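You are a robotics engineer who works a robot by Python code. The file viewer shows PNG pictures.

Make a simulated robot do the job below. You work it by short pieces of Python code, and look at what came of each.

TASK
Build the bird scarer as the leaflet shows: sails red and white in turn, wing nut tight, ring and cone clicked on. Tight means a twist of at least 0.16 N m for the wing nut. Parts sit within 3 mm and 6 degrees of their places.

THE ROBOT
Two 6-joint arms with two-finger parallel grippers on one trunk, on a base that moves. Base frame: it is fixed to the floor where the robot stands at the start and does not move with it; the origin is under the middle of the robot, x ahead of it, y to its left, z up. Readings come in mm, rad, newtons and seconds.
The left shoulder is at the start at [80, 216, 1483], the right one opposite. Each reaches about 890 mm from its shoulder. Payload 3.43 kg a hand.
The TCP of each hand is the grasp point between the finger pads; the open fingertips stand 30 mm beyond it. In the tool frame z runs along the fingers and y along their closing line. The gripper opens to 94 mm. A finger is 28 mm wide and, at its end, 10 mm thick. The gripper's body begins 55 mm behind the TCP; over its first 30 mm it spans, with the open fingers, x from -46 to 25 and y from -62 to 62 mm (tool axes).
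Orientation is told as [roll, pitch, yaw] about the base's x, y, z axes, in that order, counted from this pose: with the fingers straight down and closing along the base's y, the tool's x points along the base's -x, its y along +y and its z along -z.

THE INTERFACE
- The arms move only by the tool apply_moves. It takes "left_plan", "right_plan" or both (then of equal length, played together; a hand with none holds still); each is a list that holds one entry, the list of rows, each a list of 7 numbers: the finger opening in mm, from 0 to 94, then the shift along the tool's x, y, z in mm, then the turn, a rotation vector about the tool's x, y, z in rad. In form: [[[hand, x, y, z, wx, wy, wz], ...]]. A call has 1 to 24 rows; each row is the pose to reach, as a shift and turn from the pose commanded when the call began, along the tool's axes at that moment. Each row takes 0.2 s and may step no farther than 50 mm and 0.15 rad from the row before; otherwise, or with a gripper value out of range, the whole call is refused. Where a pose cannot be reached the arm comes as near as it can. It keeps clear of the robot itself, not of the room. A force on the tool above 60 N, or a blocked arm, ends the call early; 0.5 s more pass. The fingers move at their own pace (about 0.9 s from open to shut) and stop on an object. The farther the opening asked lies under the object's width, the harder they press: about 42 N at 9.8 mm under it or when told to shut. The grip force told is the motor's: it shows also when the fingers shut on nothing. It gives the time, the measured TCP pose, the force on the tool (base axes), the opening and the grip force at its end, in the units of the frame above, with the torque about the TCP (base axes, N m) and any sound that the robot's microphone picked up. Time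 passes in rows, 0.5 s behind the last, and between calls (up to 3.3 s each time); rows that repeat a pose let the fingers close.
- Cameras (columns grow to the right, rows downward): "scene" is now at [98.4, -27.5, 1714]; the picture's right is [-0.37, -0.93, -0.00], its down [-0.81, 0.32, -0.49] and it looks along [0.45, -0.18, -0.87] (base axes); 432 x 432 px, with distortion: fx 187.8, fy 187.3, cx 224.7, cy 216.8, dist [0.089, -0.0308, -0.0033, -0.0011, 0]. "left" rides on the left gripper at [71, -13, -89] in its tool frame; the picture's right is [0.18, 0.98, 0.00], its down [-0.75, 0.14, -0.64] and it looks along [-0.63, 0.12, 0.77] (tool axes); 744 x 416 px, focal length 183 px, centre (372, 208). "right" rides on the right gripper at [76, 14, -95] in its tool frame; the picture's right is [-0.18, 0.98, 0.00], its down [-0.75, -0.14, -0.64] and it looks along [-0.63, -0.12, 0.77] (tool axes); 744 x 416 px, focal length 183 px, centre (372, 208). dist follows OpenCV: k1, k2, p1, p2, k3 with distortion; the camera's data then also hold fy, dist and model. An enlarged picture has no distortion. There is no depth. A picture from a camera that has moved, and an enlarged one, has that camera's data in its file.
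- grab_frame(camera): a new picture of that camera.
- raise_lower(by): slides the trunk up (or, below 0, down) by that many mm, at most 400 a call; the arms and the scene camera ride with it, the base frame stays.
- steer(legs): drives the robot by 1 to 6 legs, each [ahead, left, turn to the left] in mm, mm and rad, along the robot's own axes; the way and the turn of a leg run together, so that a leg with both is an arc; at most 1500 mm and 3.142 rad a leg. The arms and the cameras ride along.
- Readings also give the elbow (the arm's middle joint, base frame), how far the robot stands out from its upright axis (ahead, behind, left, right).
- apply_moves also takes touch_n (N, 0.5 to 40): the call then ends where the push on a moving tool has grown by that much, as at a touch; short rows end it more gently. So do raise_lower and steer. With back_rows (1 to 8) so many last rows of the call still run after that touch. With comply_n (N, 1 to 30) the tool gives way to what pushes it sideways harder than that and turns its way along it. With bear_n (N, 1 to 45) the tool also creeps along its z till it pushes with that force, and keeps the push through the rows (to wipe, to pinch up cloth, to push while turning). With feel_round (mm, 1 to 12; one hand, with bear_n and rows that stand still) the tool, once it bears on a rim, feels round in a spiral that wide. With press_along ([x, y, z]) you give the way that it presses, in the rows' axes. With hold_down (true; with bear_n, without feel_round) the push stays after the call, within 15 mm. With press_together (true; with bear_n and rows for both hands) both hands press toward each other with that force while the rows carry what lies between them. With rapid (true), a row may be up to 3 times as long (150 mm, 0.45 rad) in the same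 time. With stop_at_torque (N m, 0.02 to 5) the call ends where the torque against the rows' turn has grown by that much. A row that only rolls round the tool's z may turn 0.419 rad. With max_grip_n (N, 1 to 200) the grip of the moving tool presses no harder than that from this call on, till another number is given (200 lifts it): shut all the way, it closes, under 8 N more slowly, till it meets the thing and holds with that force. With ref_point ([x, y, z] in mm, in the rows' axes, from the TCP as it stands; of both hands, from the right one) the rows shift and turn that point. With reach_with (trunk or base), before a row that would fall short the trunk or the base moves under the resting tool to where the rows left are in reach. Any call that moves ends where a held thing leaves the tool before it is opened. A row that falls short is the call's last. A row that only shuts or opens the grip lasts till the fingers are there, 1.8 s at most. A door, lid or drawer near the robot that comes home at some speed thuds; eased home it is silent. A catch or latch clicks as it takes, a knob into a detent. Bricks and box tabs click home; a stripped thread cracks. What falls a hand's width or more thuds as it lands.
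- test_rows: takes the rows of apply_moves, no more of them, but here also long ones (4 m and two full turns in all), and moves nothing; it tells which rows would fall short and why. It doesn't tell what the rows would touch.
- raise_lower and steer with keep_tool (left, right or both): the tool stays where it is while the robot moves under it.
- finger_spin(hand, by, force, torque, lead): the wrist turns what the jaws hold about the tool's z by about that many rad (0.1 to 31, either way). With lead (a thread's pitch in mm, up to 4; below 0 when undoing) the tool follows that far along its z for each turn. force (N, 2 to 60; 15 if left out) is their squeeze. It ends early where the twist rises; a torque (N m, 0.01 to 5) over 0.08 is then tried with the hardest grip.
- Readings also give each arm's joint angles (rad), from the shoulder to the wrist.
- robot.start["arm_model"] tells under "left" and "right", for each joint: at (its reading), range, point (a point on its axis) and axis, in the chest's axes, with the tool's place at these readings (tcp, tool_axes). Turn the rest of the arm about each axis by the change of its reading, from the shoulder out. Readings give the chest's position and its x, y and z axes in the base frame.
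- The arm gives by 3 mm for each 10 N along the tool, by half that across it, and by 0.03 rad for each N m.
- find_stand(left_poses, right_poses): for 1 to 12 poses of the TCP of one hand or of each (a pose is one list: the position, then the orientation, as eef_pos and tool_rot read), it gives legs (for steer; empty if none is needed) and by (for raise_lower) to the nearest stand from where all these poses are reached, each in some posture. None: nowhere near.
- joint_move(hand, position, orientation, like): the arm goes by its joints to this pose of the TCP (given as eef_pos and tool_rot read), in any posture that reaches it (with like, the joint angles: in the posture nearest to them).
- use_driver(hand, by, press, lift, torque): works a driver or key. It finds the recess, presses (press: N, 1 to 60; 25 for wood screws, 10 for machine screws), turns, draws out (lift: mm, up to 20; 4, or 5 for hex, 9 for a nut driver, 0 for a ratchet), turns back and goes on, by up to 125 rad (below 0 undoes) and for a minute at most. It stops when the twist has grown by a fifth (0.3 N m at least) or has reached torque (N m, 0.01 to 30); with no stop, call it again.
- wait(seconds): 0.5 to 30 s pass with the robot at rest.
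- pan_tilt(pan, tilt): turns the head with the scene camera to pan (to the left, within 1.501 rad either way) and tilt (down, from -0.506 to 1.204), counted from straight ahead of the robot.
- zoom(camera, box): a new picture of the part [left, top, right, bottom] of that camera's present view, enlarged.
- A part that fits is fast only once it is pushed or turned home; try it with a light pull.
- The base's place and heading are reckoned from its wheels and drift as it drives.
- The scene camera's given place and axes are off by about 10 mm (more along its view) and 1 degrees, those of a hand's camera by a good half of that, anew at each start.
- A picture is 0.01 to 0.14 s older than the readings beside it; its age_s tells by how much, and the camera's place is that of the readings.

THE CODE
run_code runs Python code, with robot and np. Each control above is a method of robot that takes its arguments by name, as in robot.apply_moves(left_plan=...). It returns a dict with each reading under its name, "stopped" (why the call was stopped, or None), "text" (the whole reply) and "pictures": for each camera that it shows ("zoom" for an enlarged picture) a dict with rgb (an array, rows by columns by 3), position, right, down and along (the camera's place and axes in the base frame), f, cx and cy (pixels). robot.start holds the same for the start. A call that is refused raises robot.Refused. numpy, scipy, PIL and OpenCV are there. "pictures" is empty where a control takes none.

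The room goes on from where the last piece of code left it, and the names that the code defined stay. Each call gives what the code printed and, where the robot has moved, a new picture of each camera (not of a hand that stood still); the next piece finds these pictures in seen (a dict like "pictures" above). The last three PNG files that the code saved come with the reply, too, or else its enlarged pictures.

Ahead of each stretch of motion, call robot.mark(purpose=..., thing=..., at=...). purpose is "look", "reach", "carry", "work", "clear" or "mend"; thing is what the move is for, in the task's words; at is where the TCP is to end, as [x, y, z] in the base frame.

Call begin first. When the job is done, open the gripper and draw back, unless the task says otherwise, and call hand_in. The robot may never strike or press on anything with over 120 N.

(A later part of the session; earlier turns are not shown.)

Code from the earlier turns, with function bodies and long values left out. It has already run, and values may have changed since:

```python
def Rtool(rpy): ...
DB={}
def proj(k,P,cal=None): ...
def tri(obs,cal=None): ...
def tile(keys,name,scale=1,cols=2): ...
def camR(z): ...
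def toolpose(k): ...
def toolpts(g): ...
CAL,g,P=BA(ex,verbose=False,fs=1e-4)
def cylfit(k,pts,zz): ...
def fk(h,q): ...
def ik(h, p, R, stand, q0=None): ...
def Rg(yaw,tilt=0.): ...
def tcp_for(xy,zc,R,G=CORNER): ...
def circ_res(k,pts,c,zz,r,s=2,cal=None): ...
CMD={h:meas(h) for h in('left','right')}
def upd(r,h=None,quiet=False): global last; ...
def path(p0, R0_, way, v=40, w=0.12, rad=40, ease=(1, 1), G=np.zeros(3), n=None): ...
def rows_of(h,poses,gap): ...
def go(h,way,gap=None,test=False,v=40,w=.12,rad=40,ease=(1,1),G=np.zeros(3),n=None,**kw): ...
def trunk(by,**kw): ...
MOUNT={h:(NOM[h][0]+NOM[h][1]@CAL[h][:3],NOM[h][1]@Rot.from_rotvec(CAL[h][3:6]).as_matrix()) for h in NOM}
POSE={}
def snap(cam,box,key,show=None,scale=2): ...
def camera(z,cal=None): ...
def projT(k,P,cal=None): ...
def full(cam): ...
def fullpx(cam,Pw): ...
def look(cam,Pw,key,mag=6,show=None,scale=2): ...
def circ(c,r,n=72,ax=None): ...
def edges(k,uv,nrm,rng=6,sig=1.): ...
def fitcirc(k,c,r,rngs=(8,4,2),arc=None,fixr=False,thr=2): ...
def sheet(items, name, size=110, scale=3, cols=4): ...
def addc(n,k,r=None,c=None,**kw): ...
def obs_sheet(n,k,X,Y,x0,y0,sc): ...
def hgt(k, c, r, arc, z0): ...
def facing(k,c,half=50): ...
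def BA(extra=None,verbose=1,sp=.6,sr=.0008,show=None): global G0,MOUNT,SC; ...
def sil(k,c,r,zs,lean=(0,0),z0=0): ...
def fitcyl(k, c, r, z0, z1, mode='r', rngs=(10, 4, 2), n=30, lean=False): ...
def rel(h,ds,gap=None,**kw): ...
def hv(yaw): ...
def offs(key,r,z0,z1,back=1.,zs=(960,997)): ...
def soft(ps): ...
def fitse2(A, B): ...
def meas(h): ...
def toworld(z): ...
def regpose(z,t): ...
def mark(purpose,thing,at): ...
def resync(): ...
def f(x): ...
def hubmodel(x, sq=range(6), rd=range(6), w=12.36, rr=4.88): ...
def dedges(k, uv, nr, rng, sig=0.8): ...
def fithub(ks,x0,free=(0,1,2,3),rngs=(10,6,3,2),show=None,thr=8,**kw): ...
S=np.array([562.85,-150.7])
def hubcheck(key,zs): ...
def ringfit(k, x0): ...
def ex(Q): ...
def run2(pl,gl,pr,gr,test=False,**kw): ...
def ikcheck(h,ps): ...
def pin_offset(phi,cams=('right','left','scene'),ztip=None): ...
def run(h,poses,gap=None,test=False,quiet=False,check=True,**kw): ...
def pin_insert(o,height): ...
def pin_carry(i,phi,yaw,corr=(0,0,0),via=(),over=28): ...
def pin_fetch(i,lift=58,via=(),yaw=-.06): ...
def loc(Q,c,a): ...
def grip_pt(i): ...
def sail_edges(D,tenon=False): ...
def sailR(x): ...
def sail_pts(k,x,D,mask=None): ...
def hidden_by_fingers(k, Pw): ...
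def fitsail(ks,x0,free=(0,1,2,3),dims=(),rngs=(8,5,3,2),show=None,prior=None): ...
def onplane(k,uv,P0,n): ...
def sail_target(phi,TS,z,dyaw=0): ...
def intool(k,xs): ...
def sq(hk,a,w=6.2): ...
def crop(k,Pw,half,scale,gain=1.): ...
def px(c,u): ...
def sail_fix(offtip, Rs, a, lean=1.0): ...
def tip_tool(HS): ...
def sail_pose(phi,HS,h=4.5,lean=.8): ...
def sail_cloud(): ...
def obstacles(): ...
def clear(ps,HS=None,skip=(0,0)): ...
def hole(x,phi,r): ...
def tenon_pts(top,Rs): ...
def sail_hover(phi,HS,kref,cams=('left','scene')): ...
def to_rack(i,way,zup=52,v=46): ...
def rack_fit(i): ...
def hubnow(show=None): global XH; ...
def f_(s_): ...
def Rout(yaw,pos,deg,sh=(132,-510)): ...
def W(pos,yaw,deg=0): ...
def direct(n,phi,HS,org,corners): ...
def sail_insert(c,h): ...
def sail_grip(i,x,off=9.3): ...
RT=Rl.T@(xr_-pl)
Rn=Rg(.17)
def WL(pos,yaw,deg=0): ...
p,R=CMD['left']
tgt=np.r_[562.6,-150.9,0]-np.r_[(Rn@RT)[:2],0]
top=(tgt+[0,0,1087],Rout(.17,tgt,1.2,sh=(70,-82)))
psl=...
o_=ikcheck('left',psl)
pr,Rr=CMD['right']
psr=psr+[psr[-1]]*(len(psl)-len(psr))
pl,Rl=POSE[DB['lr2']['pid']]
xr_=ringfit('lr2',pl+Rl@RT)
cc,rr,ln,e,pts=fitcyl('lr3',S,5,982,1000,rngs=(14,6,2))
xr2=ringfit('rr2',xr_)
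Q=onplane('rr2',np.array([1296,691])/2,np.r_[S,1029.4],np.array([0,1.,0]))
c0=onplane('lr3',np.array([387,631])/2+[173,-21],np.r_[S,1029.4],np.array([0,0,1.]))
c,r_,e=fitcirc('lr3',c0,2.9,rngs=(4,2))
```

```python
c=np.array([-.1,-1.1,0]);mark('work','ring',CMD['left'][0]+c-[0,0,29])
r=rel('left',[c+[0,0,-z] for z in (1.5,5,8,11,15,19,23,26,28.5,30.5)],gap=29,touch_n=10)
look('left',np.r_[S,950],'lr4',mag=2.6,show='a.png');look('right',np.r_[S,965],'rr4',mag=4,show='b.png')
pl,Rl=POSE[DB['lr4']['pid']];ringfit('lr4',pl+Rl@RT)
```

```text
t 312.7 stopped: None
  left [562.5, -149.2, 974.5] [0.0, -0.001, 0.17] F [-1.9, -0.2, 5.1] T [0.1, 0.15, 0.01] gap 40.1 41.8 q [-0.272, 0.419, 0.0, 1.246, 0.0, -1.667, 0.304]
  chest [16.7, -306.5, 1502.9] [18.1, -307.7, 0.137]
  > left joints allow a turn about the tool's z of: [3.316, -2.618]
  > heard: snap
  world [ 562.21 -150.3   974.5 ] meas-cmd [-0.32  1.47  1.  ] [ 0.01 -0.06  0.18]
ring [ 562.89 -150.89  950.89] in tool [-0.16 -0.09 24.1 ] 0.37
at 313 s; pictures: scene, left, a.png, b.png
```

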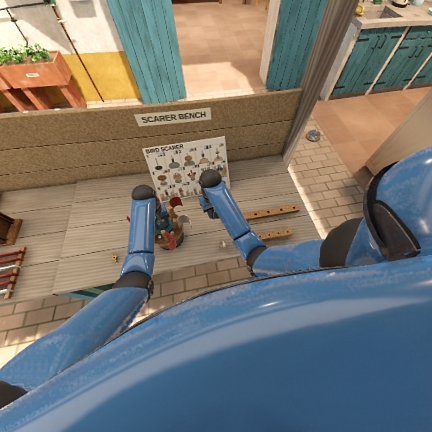

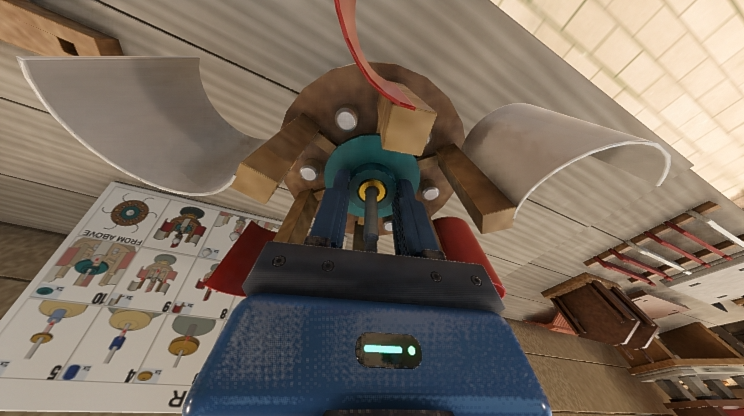

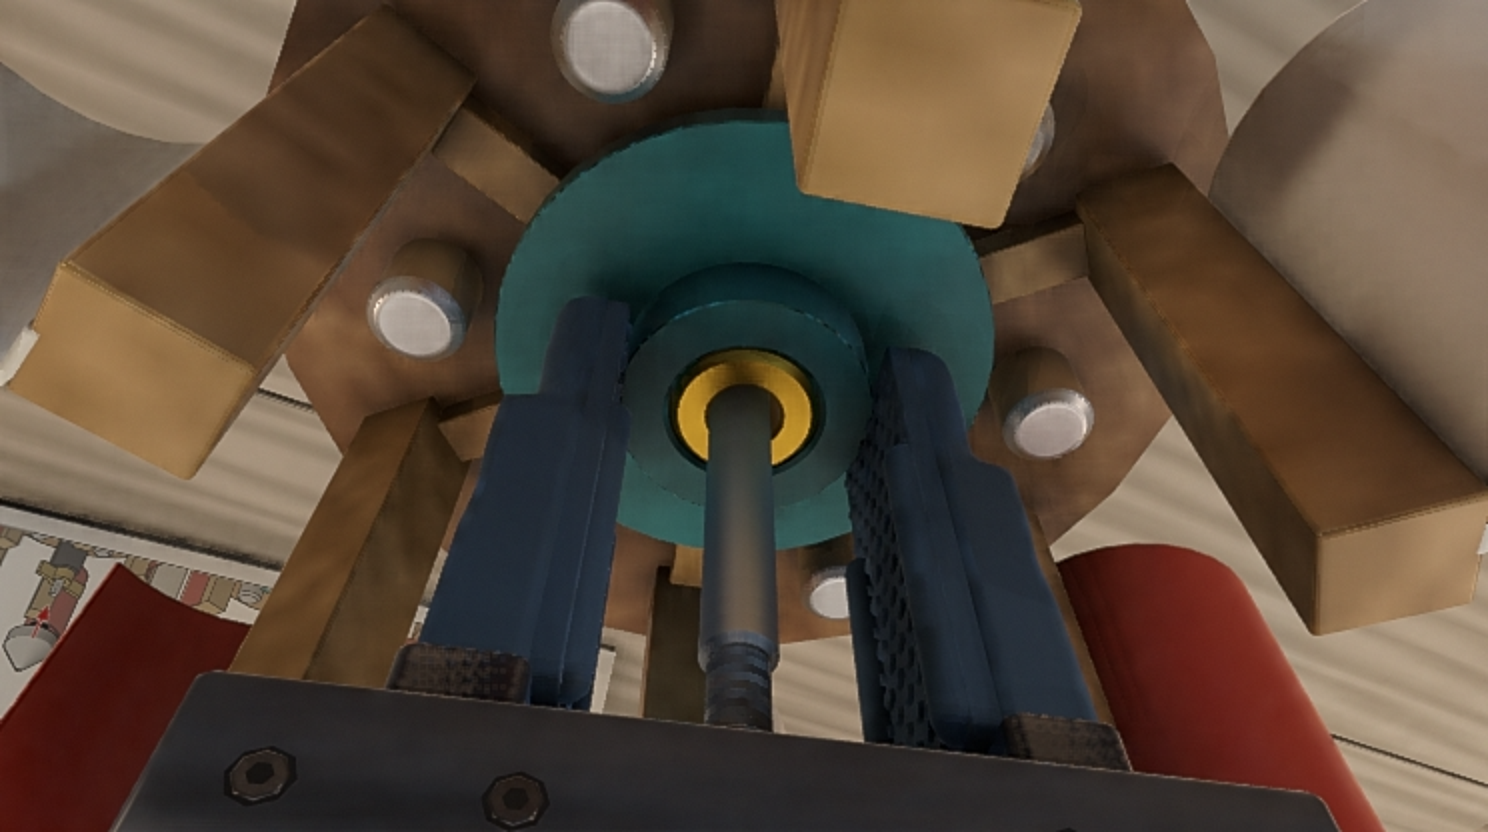

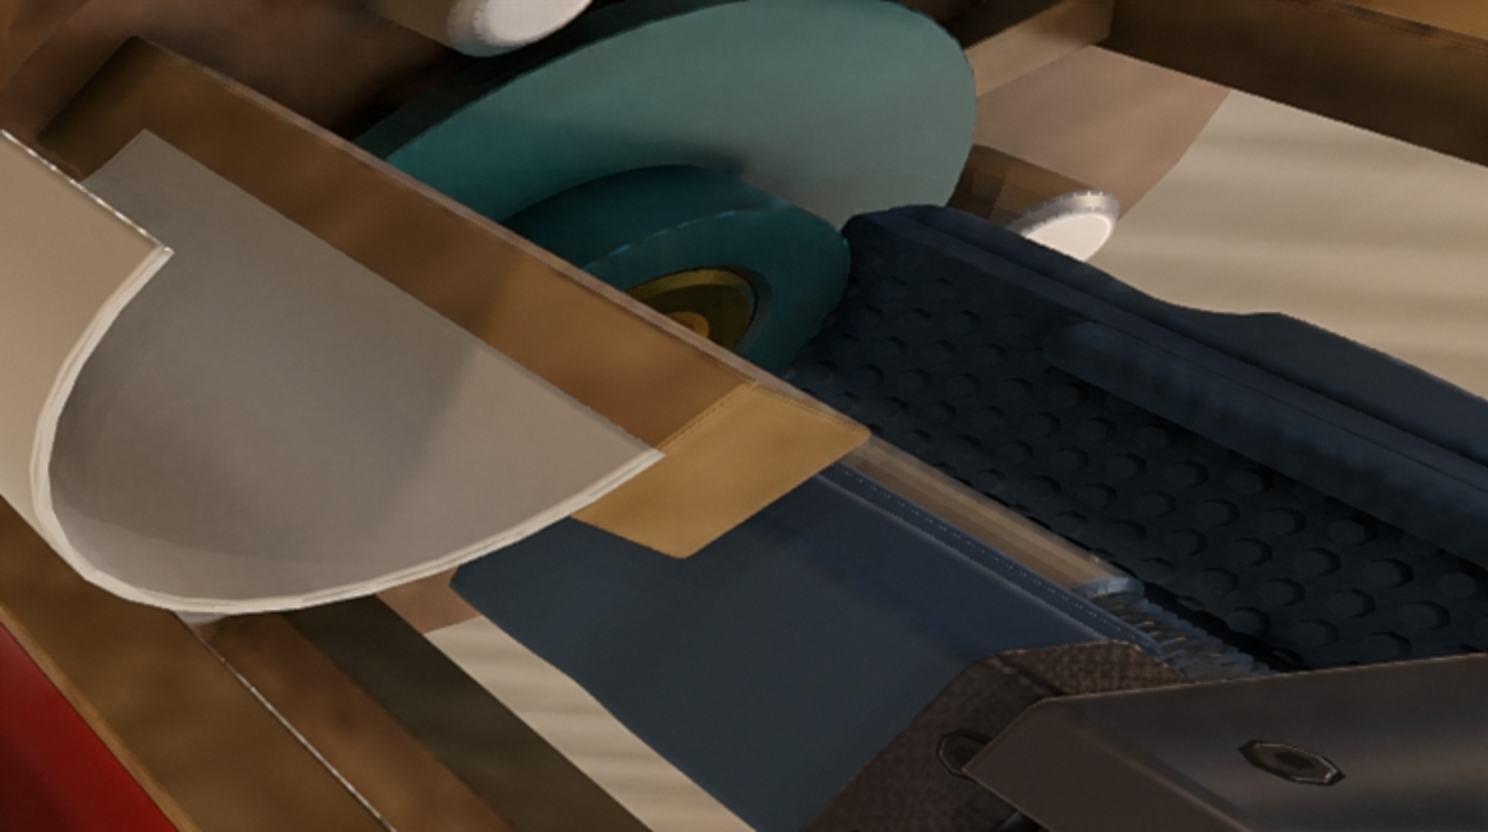

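```python
mark('work','ring',CMD['left'][0]+[0,0,3.5])
r=rel('left',[[0,.3,z] for z in (1.5,3,3.8,3.8,3.8)],gap=29)
look('left',np.r_[S,950],'lr5',mag=2.6,show='a.png')
pl,Rl=POSE[DB['lr5']['pid']];ringfit('lr5',pl+Rl@RT)
look('right',np.r_[S,965],'rr5',mag=4,show='b.png')
```

```text
t 313.8 stopped: None
  left [562.6, -149.1, 974.6] [-0.001, 0.001, 0.17] F [-0.2, -3.6, -3.3] T [-0.01, 0.03, -0.01] gap 40.1 42.4 q [-0.272, 0.415, 0.0, 1.255, 0.002, -1.67, 0.302]
  chest [18.9, -307.2, 1502.7] [18.2, -307.8, 0.137]
  > left joints allow a turn about the tool's z of: [3.316, -2.618]
  world [ 562.31 -150.2   974.6 ] meas-cmd [-0.22  1.27 -2.7 ] [-0.07  0.05  0.18]
ring [ 562.84 -150.92  951.06] in tool [-0.13 -0.12 24.1 ] 0.45
at 314 s; pictures: scene, a.png, b.png
```

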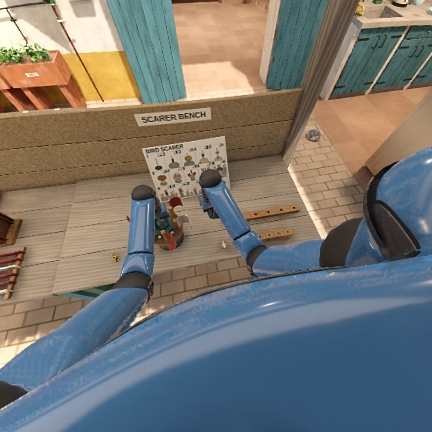

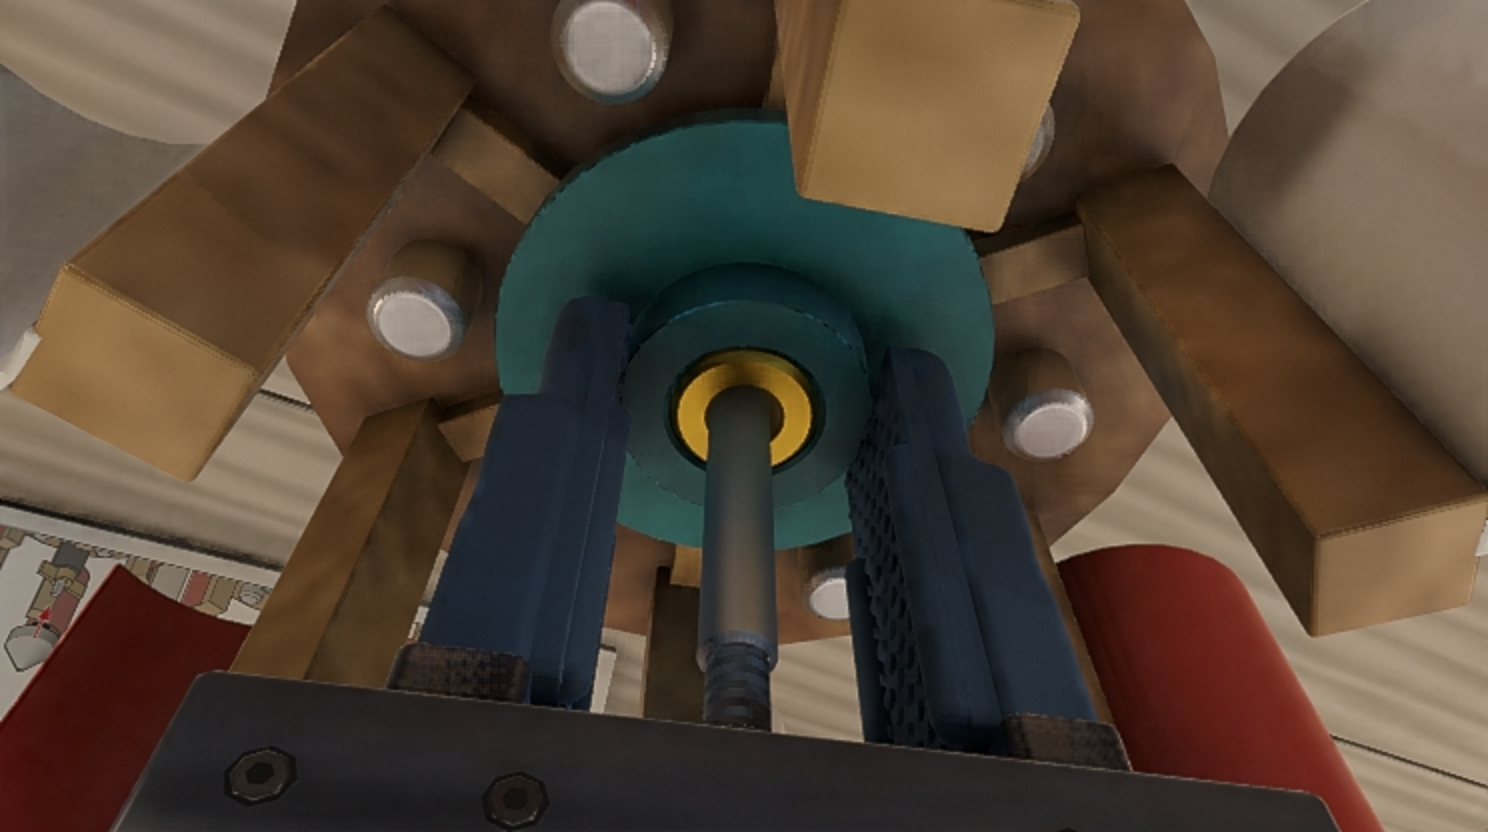

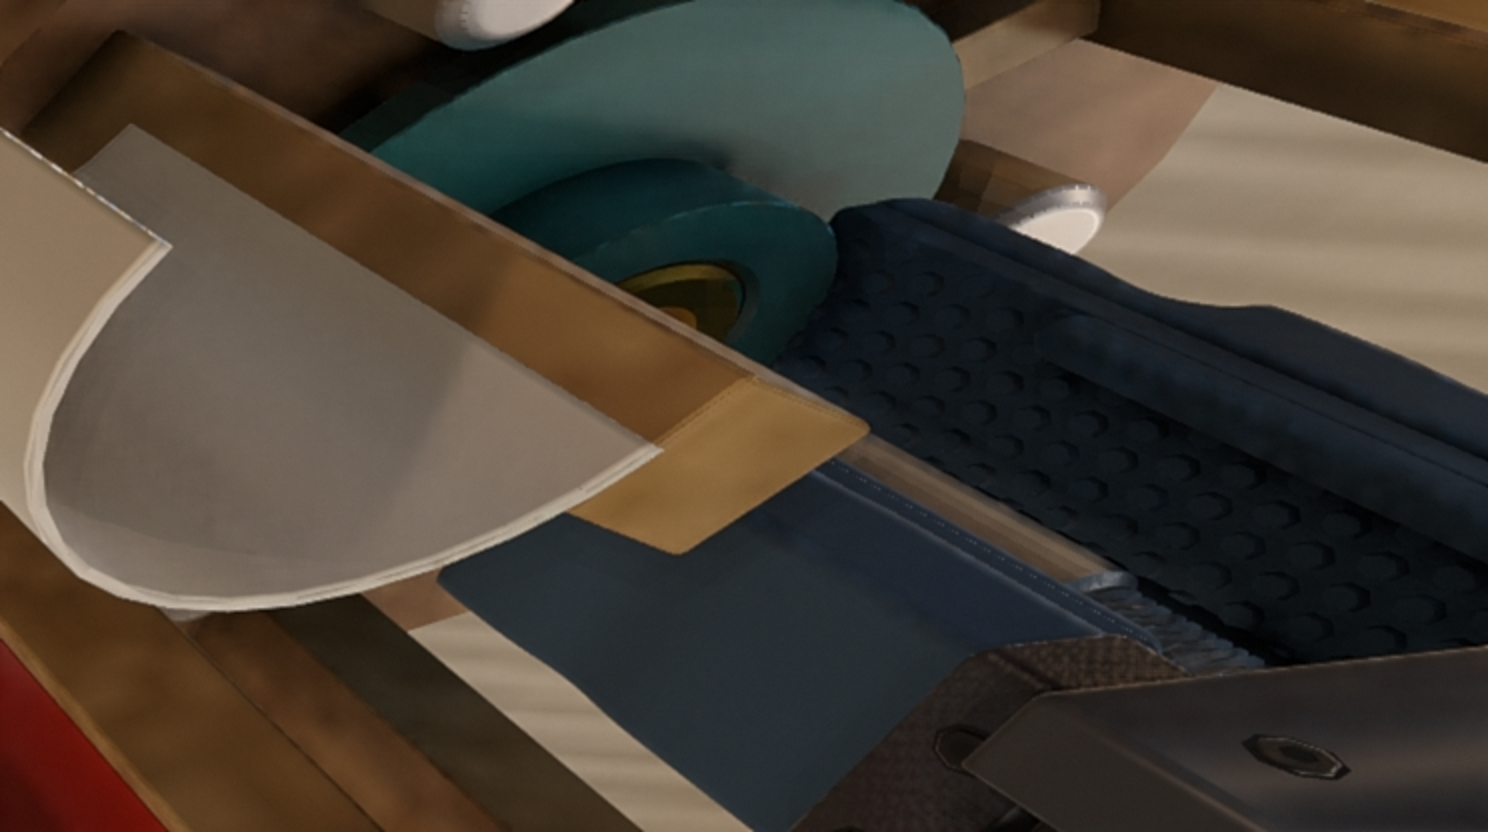

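```python
N=P['nut'].copy();print(N)
p,R=CMD['left'];Rn=Rg(.39);p0_=p+[0,.7,-1.5]
ps=[(p0_,R),(p0_,R)]+soft(path(p0_,R,[(np.r_[p0_[:2],1078],R),WL([545,-20,1062],.25,.5),(np.r_[N[:2],985],Rn),(np.r_[N[:2],878],Rn)],v=40,w=.12,rad=22))
print(len(ps));o_=ikcheck('left',ps+[(np.r_[N[:2],832],Rn)]);print(o_[:,[2,3]].T.round(2));print([q[0].round(0) for q in ps])
print(run('left',[(np.r_[N[:2],832],Rn)],test=True)['text'])
```

```text
[519.94 117.77 810.51]
18
ik max err 0.0 j6 min -1.97 j7 -0.03 0.3 elbow 0.41
[[ 1.26  1.26  1.3   1.37  1.46  1.53  1.56  1.57  1.56  1.52  1.47  1.4   1.31  1.18  1.02  0.91  0.87  0.85  0.41]
 [-1.67 -1.67 -1.71 -1.79 -1.9  -1.97 -1.97 -1.96 -1.94 -1.89 -1.84 -1.78 -1.71 -1.59 -1.45 -1.36 -1.33 -1.32 -1.04]]
[array([ 563., -151.,  976.]), array([ 563., -151.,  976.]), array([ 563., -151.,  989.]), array([ 563., -151., 1016.]), array([ 563., -151., 1053.]), array([ 560., -129., 1075.]), array([ 555.,  -91., 1071.]), array([ 550.,  -54., 1066.]), array([ 544.,  -17., 1059.]), array([ 538.,   16., 1042.]), array([ 533.,   48., 1024.]), array([ 527.,   81., 1006.]), array([521., 112., 984.]), array([520., 118., 948.]), array([520., 118., 910.]), array([520., 118., 887.]), array([520., 118., 880.]), array([520., 118., 878.])]
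1 rows: every row is in reach
every row is in reach
at 314 s; pictures: scene
```

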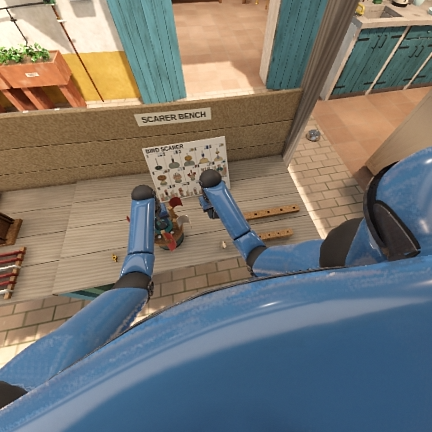

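```python
ps=[(p0_,R),(p0_,R)]+soft(path(p0_,R,[(np.r_[p0_[:2],1078],R),WL([540,15,1060],.27,.5),(np.r_[N[:2],985],Rn),(np.r_[N[:2],878],Rn)],v=40,w=.12,rad=22))
o_=ikcheck('left',ps)
mark('reach','wing nut',np.r_[N[:2],833])
r=run('left',ps,gap=[52]*8+[40]*(len(ps)-8))
look('left',N,'ln1',mag=5,show='a.png');look('scene',np.r_[S,950],'s_ring',show='b.png');look('right',np.r_[S,965],'rr6',mag=3,show='c.png')
```

```text
ik max err 0.0 j6 min -1.97 j7 -0.03 0.3 elbow 0.85
t 317.7 stopped: None
  left [519.2, 118.9, 876.9] [0.001, 0.0, 0.385] F [0.9, 0.1, -0.6] T [0.01, -0.04, 0.02] gap 40.1 0.0 q [0.279, 0.469, 0.0, 0.852, 0.002, -1.323, -0.033]
  chest [16.7, -306.6, 1502.5] [18.1, -307.7, 0.137]
  > left joints allow a turn about the tool's z of: [2.967, -2.967]
  world [518.07 117.66 876.9 ] meas-cmd [-1.87 -0.11 -1.1 ] [ 0.05  0.02 -0.11]
at 318 s; pictures: scene, left, a.png, b.png, c.png
```

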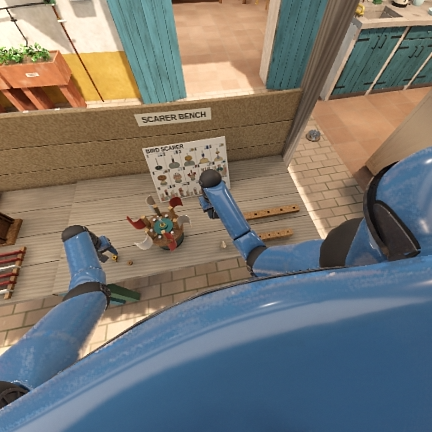

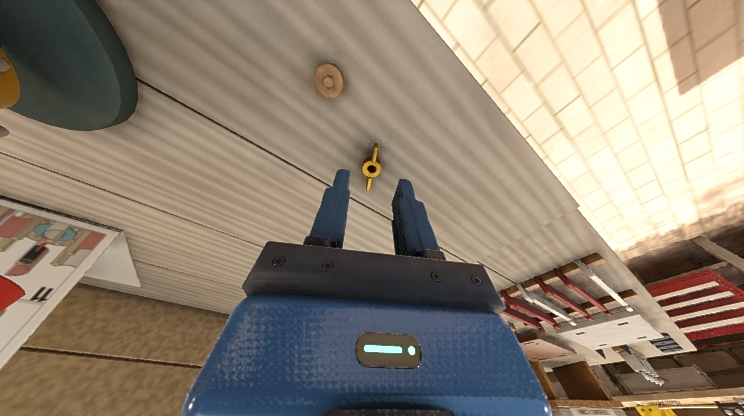

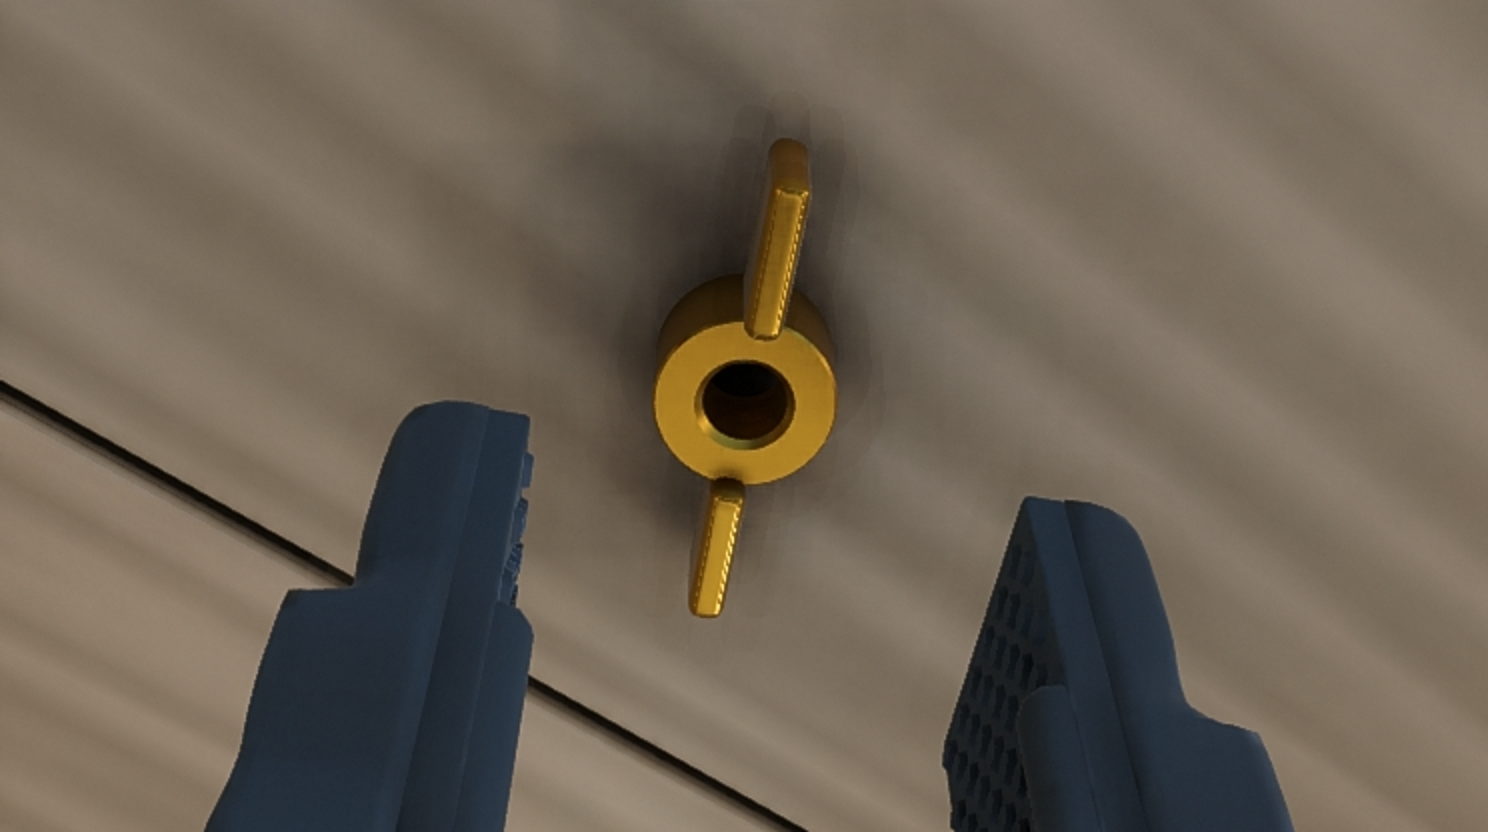

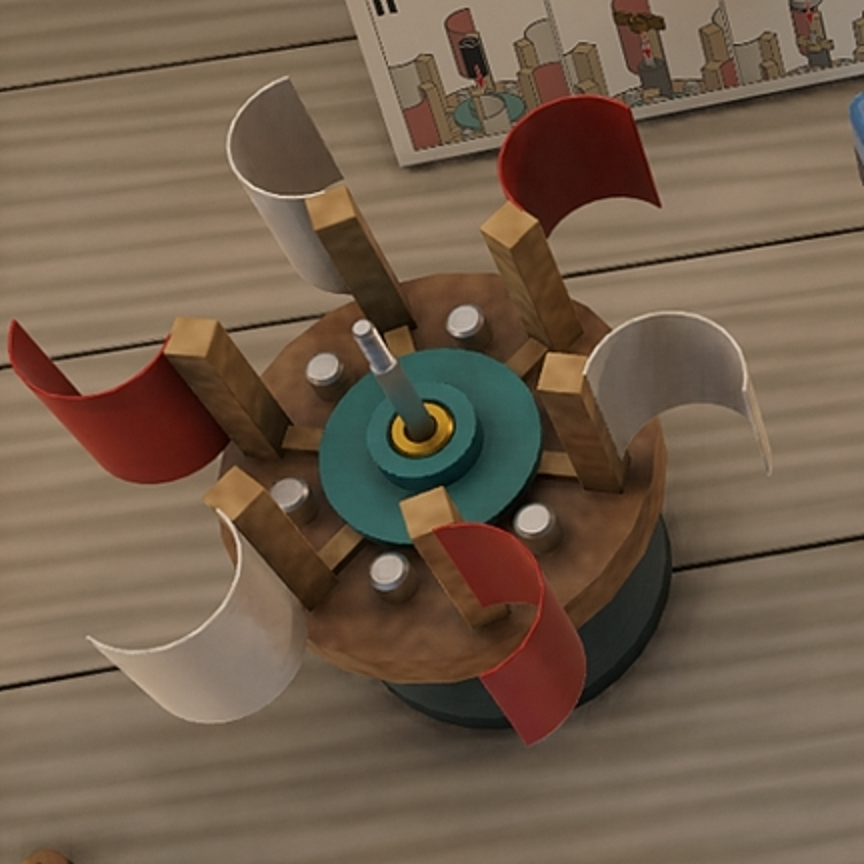

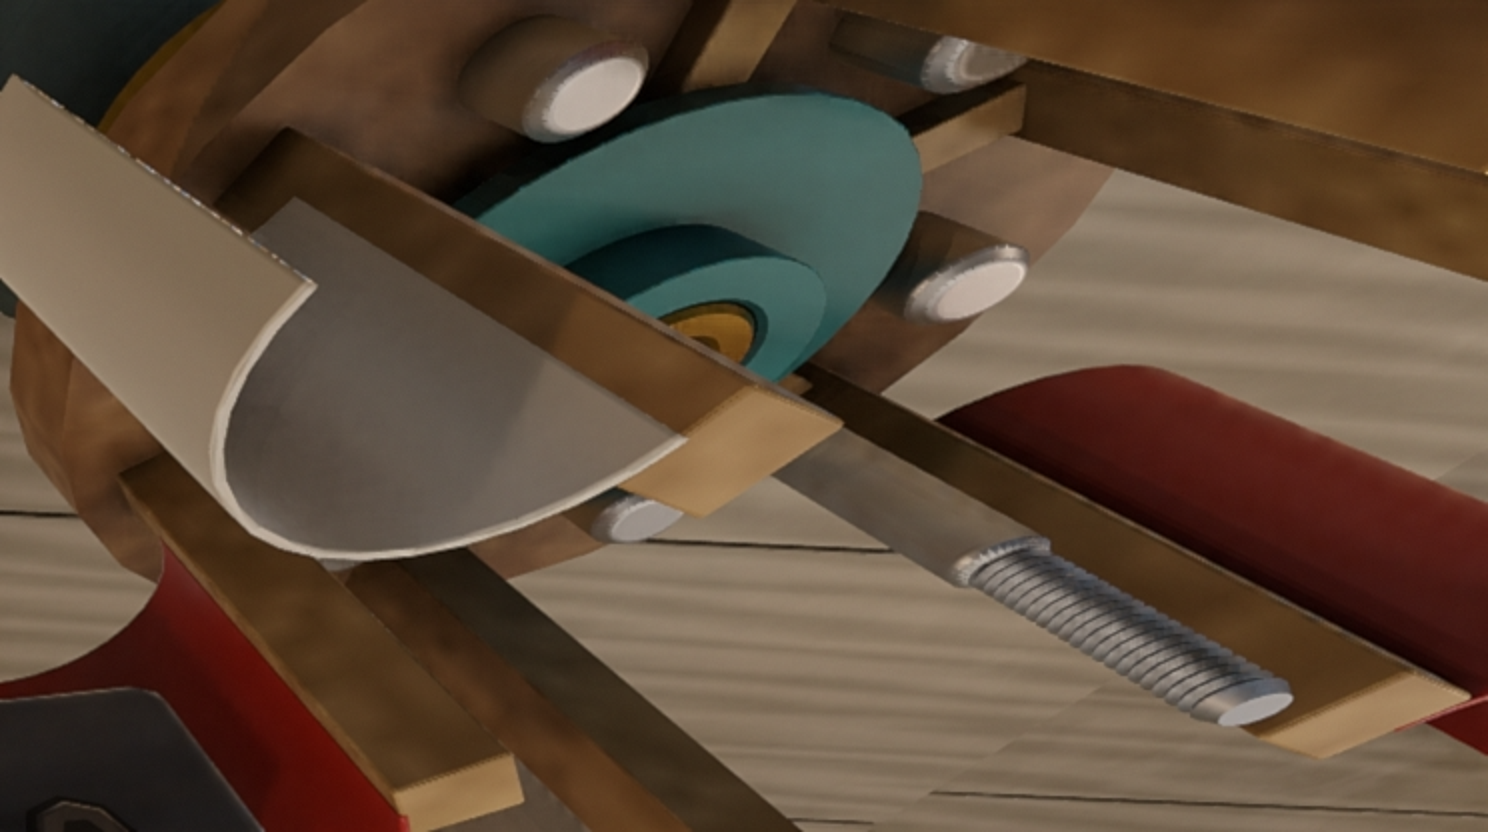

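```python
c0=onplane('ln1',np.array([745,402])/2,N,np.array([0,0,1.]));c,r_,e=fitcirc('ln1',c0,9,rngs=(6,3,2));print('top',c,r_,e)
cb,rb,eb=fitcirc('ln1',np.r_[c[:2],800],9,rngs=(6,3,2),arc=(150,250),fixr=True);print('bottom',cb,rb,eb)
pl,Rl=POSE[DB['ln1']['pid']];print(pl,CMD['left'][0])
nrm=np.array([-np.sin(.39),np.cos(.39),0])
W1=onplane('ln1',np.array([793,189])/2,np.r_[c[:2],814],np.array([0,0,1.]));W2=onplane('ln1',np.array([705,614])/2,np.r_[c[:2],814],np.array([0,0,1.]))
print(W1,W2,(W1+W2)/2,np.linalg.norm(W1-W2),np.degrees(np.arctan2(*(W2-W1)[1::-1])))
d=(W2-W1)/np.linalg.norm(W2-W1)
for uv in [(793,189),(788,140)]:
    Q=onplane('ln1',np.array(uv)/2,W1,d);print(Q)
sheet([('ln1',c,[circ(c,r_),circ(cb,rb)],'n',280)],'a.png',size=200,scale=4)
```

```text
top [518.95 117.49 810.51] 9.265692713641398 0.07152137956802555
bottom [518.28 117.26 800.  ] 9 0.12674127755335263
[517.86 117.46 876.56] [519.94 117.77 878.  ]
[496.17 108.27 814.  ] [541.09 126.43 814.  ] [518.63 117.35 814.  ] 48.451736576325224 22.010525734208173
[496.17 108.27 814.  ]
[496.26 108.04 801.83]
at 318 s; pictures: a.png
```

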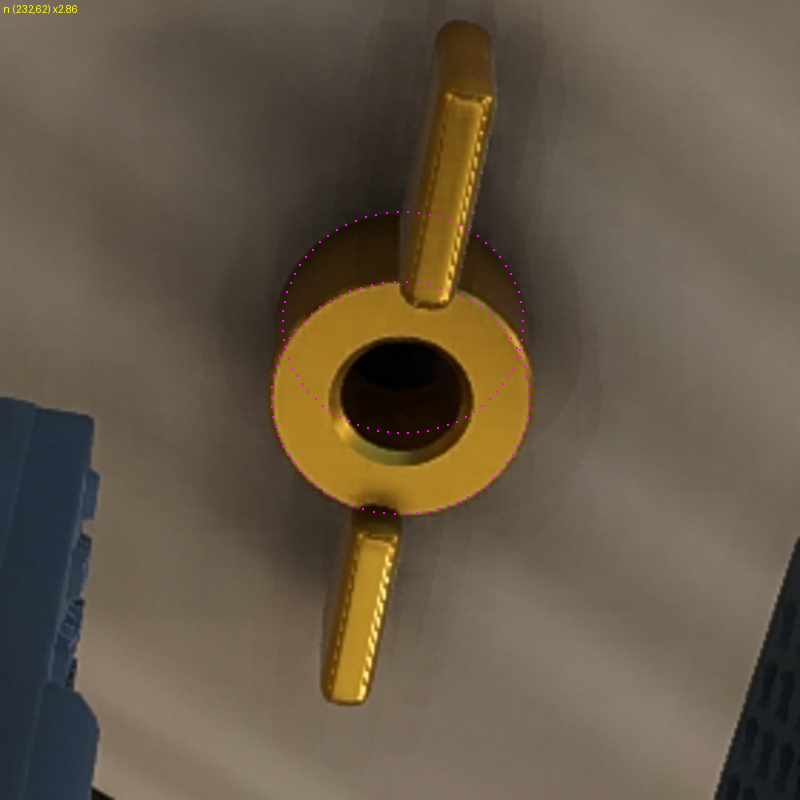

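```python
p,R=CMD['left'];g=np.array([519.4,117.4,833.3])
ps=soft(path(p,R,[(np.r_[g[:2],865],R),(g,R)],v=15,rad=8))
r=run('left',ps+[ps[-1]],gap=[40]*len(ps)+[6])
pl,Rl=POSE[full('left')['pid']];look('left',pl-[0,0,24],'ln2',mag=5,show='a.png')
c,r_,e=fitcirc('ln2',np.r_[518.9,117.5,810.8],9.27,rngs=(14,6,3,2));print(c,r_,e);NT=Rl.T@(c-pl);print('nut top in tool',NT)
sheet([('ln2',c,[circ(c,r_)],'n',380)],'a.png',size=200,scale=4)
```

```text
t 320.0 stopped: None
  left [521.0, 120.2, 830.3] [0.001, 0.0, 0.385] F [-0.8, -0.1, 0.1] T [0.01, 0.0, 0.02] gap 18.0 41.8 q [0.281, 0.616, 0.0, 0.431, 0.002, -1.047, -0.033]
  chest [16.9, -306.5, 1502.5] [18.2, -307.7, 0.137]
  > left joints allow a turn about the tool's z of: [2.967, -2.967]
  world [519.86 118.96 830.3 ] meas-cmd [ 0.46  1.56 -3.  ] [ 0.05  0.02 -0.11]
[519.57 118.55 810.8 ] 9.226531224613883 0.11593197745169086
nut top in tool [-0.03 -0.1  20.61]
at 320 s; pictures: scene, left, a.png
```

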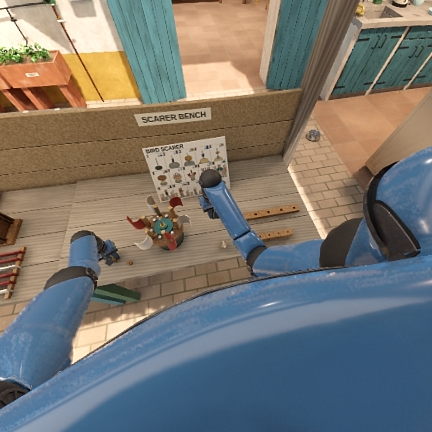

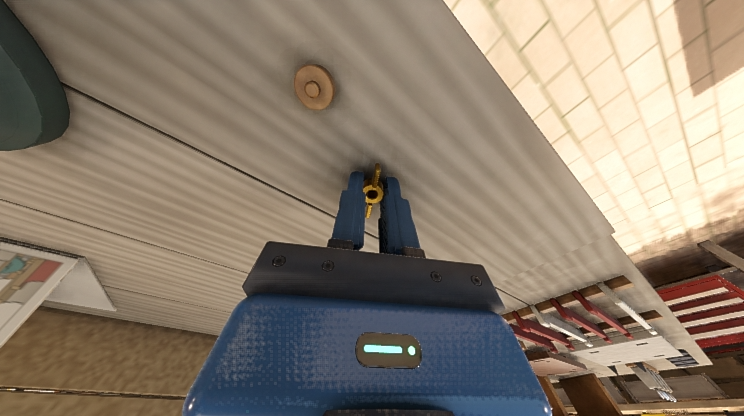

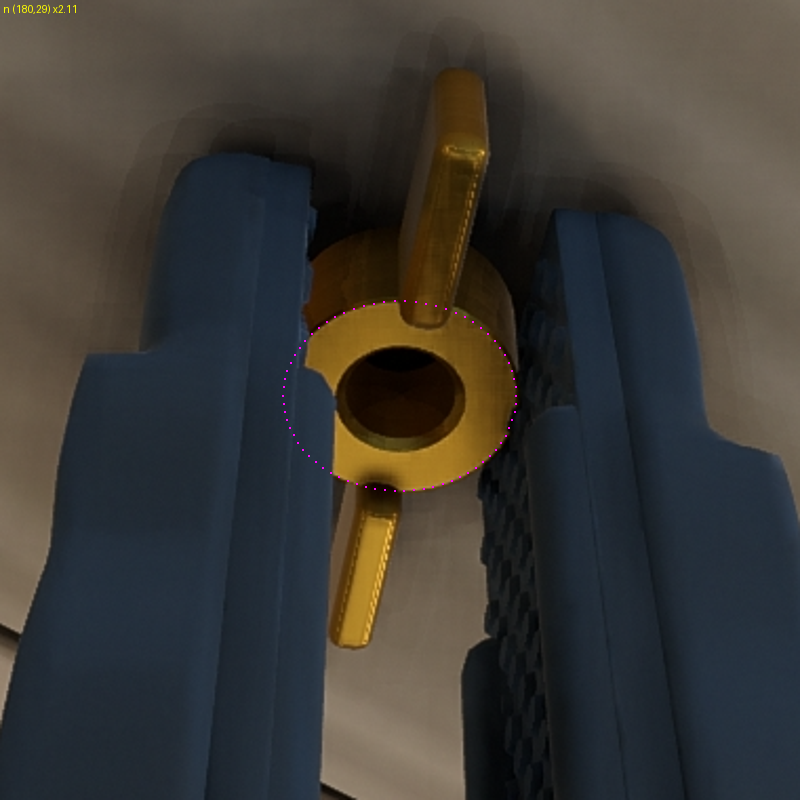

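```python
pr,Rr=POSE[full('right')['pid']];snap('right',[315,120,439,225],'rt3')
ct,r_,e=fitcirc('rt3',pr+[0,0,.5],6.8,rngs=(8,4,2));print(ct-pr,r_,e)
cb,rb,eb=fitcirc('rt3',pr+[0,0,-49.5],11.9,rngs=(8,4,2),arc=(130,250),fixr=True);print(cb-pr,rb,eb)
sheet([('rt3',pr+[0,0,-20],[circ(ct,r_),circ(cb,rb)],'t',330)],'a.png',size=160,scale=4)
TT=Rr.T@(ct-pr);TB=Rr.T@(cb-pr);print(TT,TB)
p,R=CMD['left']
psl=path(p,R,[(p+[0,0,30],R),WL([525,120,935],1.6),WL([538,110,1020],2.6),WL([558,72,1050],3.08)],v=30,w=.145,rad=20)
print(len(psl));ikcheck('left',psl)
p,R=CMD['right'];Rn=Rg(.17);tg=np.r_[562.3,-151.2,0]
top=(tg+[0,0,1093],Rn)
psr=soft(path(p,R,[W([540,-300,1076],.17,3),W([555,-190,1094],.17,1),top,(tg+[0,0,1084.5],Rn)],v=20,rad=8,n=len(psl)-1))
print(len(psr));o_=ikcheck('right',psr);print([q[0].round(0) for q in psr])
run2(psl,6,psr,12,test=True)
```

```text
[-0.76 -0.    0.5 ] 6.719032751265331 0.10034107069733453
[ -0.41  -0.11 -49.5 ] 11.9 0.054341179120263615
[ 0.75  0.12 -0.5 ] [ 0.32  0.06 49.5 ]
22
ik max err 0.0 j6 min -1.86 j7 -0.03 2.77 elbow 0.59
22
ik max err 0.0 j6 min -1.98 j7 0.15 0.52 elbow 1.19
[array([ 530., -381., 1027.]), array([ 531., -373., 1032.]), array([ 533., -361., 1039.]), array([ 534., -350., 1046.]), array([ 536., -338., 1053.]), array([ 537., -326., 1060.]), array([ 538., -315., 1067.]), array([ 540., -303., 1074.]), array([ 541., -290., 1078.]), array([ 543., -277., 1080.]), array([ 545., -263., 1082.]), array([ 547., -250., 1084.]), array([ 549., -237., 1086.]), array([ 550., -223., 1089.]), array([ 552., -210., 1091.]), array([ 554., -196., 1093.]), array([ 556., -183., 1094.]), array([ 559., -170., 1093.]), array([ 561., -156., 1093.]), array([ 562., -151., 1088.]), array([ 562., -151., 1085.]), array([ 562., -151., 1084.])]
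every row is in reach
at 320 s; pictures: scene, a.png
```

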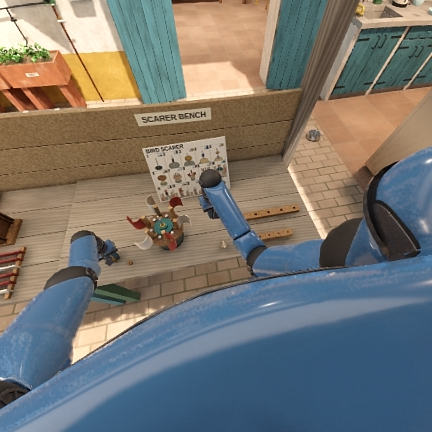

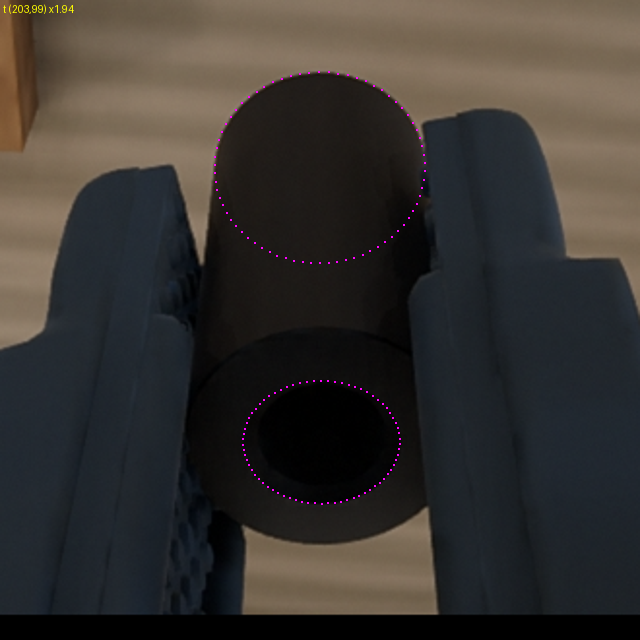

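```python
def willsee(h,p,R,Pw):
    t,Rm=MOUNT[h];q=(np.array(Pw)-(p+R@t))@(R@Rm);return q[:2]/q[2]*183+[372,208]
p,R=CMD['left']
wl=WL([558,68,1068],2.78);print(willsee('left',*wl,np.r_[S,1029]),willsee('left',*wl,np.r_[S,1060]))
psl=path(p,R,[(p+[0,0,30],R),WL([525,120,940],1.45),WL([538,110,1030],2.35),wl],v=30,w=.145,rad=20)
print(len(psl));ikcheck('left',psl)
p,R=CMD['right']
psr=soft(path(p,R,[W([540,-300,1076],.17,3),W([555,-190,1094],.17,1),(top[0]+[.3,0,0],top[1]),(tg+[.3,0,1084.5],Rn)],v=20,rad=8,n=len(psl)-1))
print(len(psr));o_=ikcheck('right',psr)
run2(psl,6,psr,12,test=True)
```

```text
[655.89 132.92] [714.81 149.18]
20
ik max err 0.0 j6 min -1.92 j7 -0.03 2.48 elbow 0.59
20
ik max err 0.0 j6 min -1.98 j7 0.15 0.52 elbow 1.19
every row is in reach
at 320 s; pictures: scene
```

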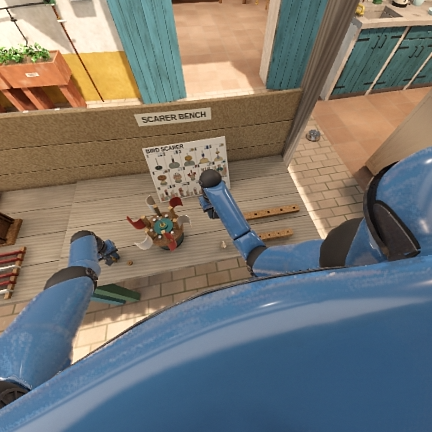

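```python
mark('carry','black tube',tg+[0,0,1002])
r=run2(psl,6,psr,12)
look('left',np.r_[S,1025],'lt1',mag=5,show='a.png');look('right',np.r_[S,1020],'rt4',mag=4,show='b.png');look('scene',np.r_[S,1000],'st1',show='c.png')
```

```text
t 324.5 stopped: None
  left [560.1, 71.1, 1067.9] [0.001, -0.002, 2.78] F [-0.7, 0.3, 0.5] T [0.03, 0.0, -0.01] gap 18.0 41.8 q [0.162, 0.496, 0.0, 1.422, 0.002, -1.918, 2.48]
  right [563.3, -149.5, 1082.9] [0.001, -0.001, 0.165] F [-0.6, 0.2, -0.8] T [0.01, -0.04, -0.01] gap 22.9 41.8 q [-0.548, 0.653, 0.0, 1.199, 0.002, -1.852, 0.522]
  chest [16.9, -306.4, 1502.5] [18.1, -307.7, 0.137]
  > left joints allow a turn about the tool's z of: [5.411, -0.524]
  > right joints allow a turn about the tool's z of: [2.443, -3.491]
left [ 1.12  1.99 -0.1 ]
right [ 0.41  0.6  -1.6 ]
at 324 s; pictures: scene, right, left, a.png, b.png, c.png
```

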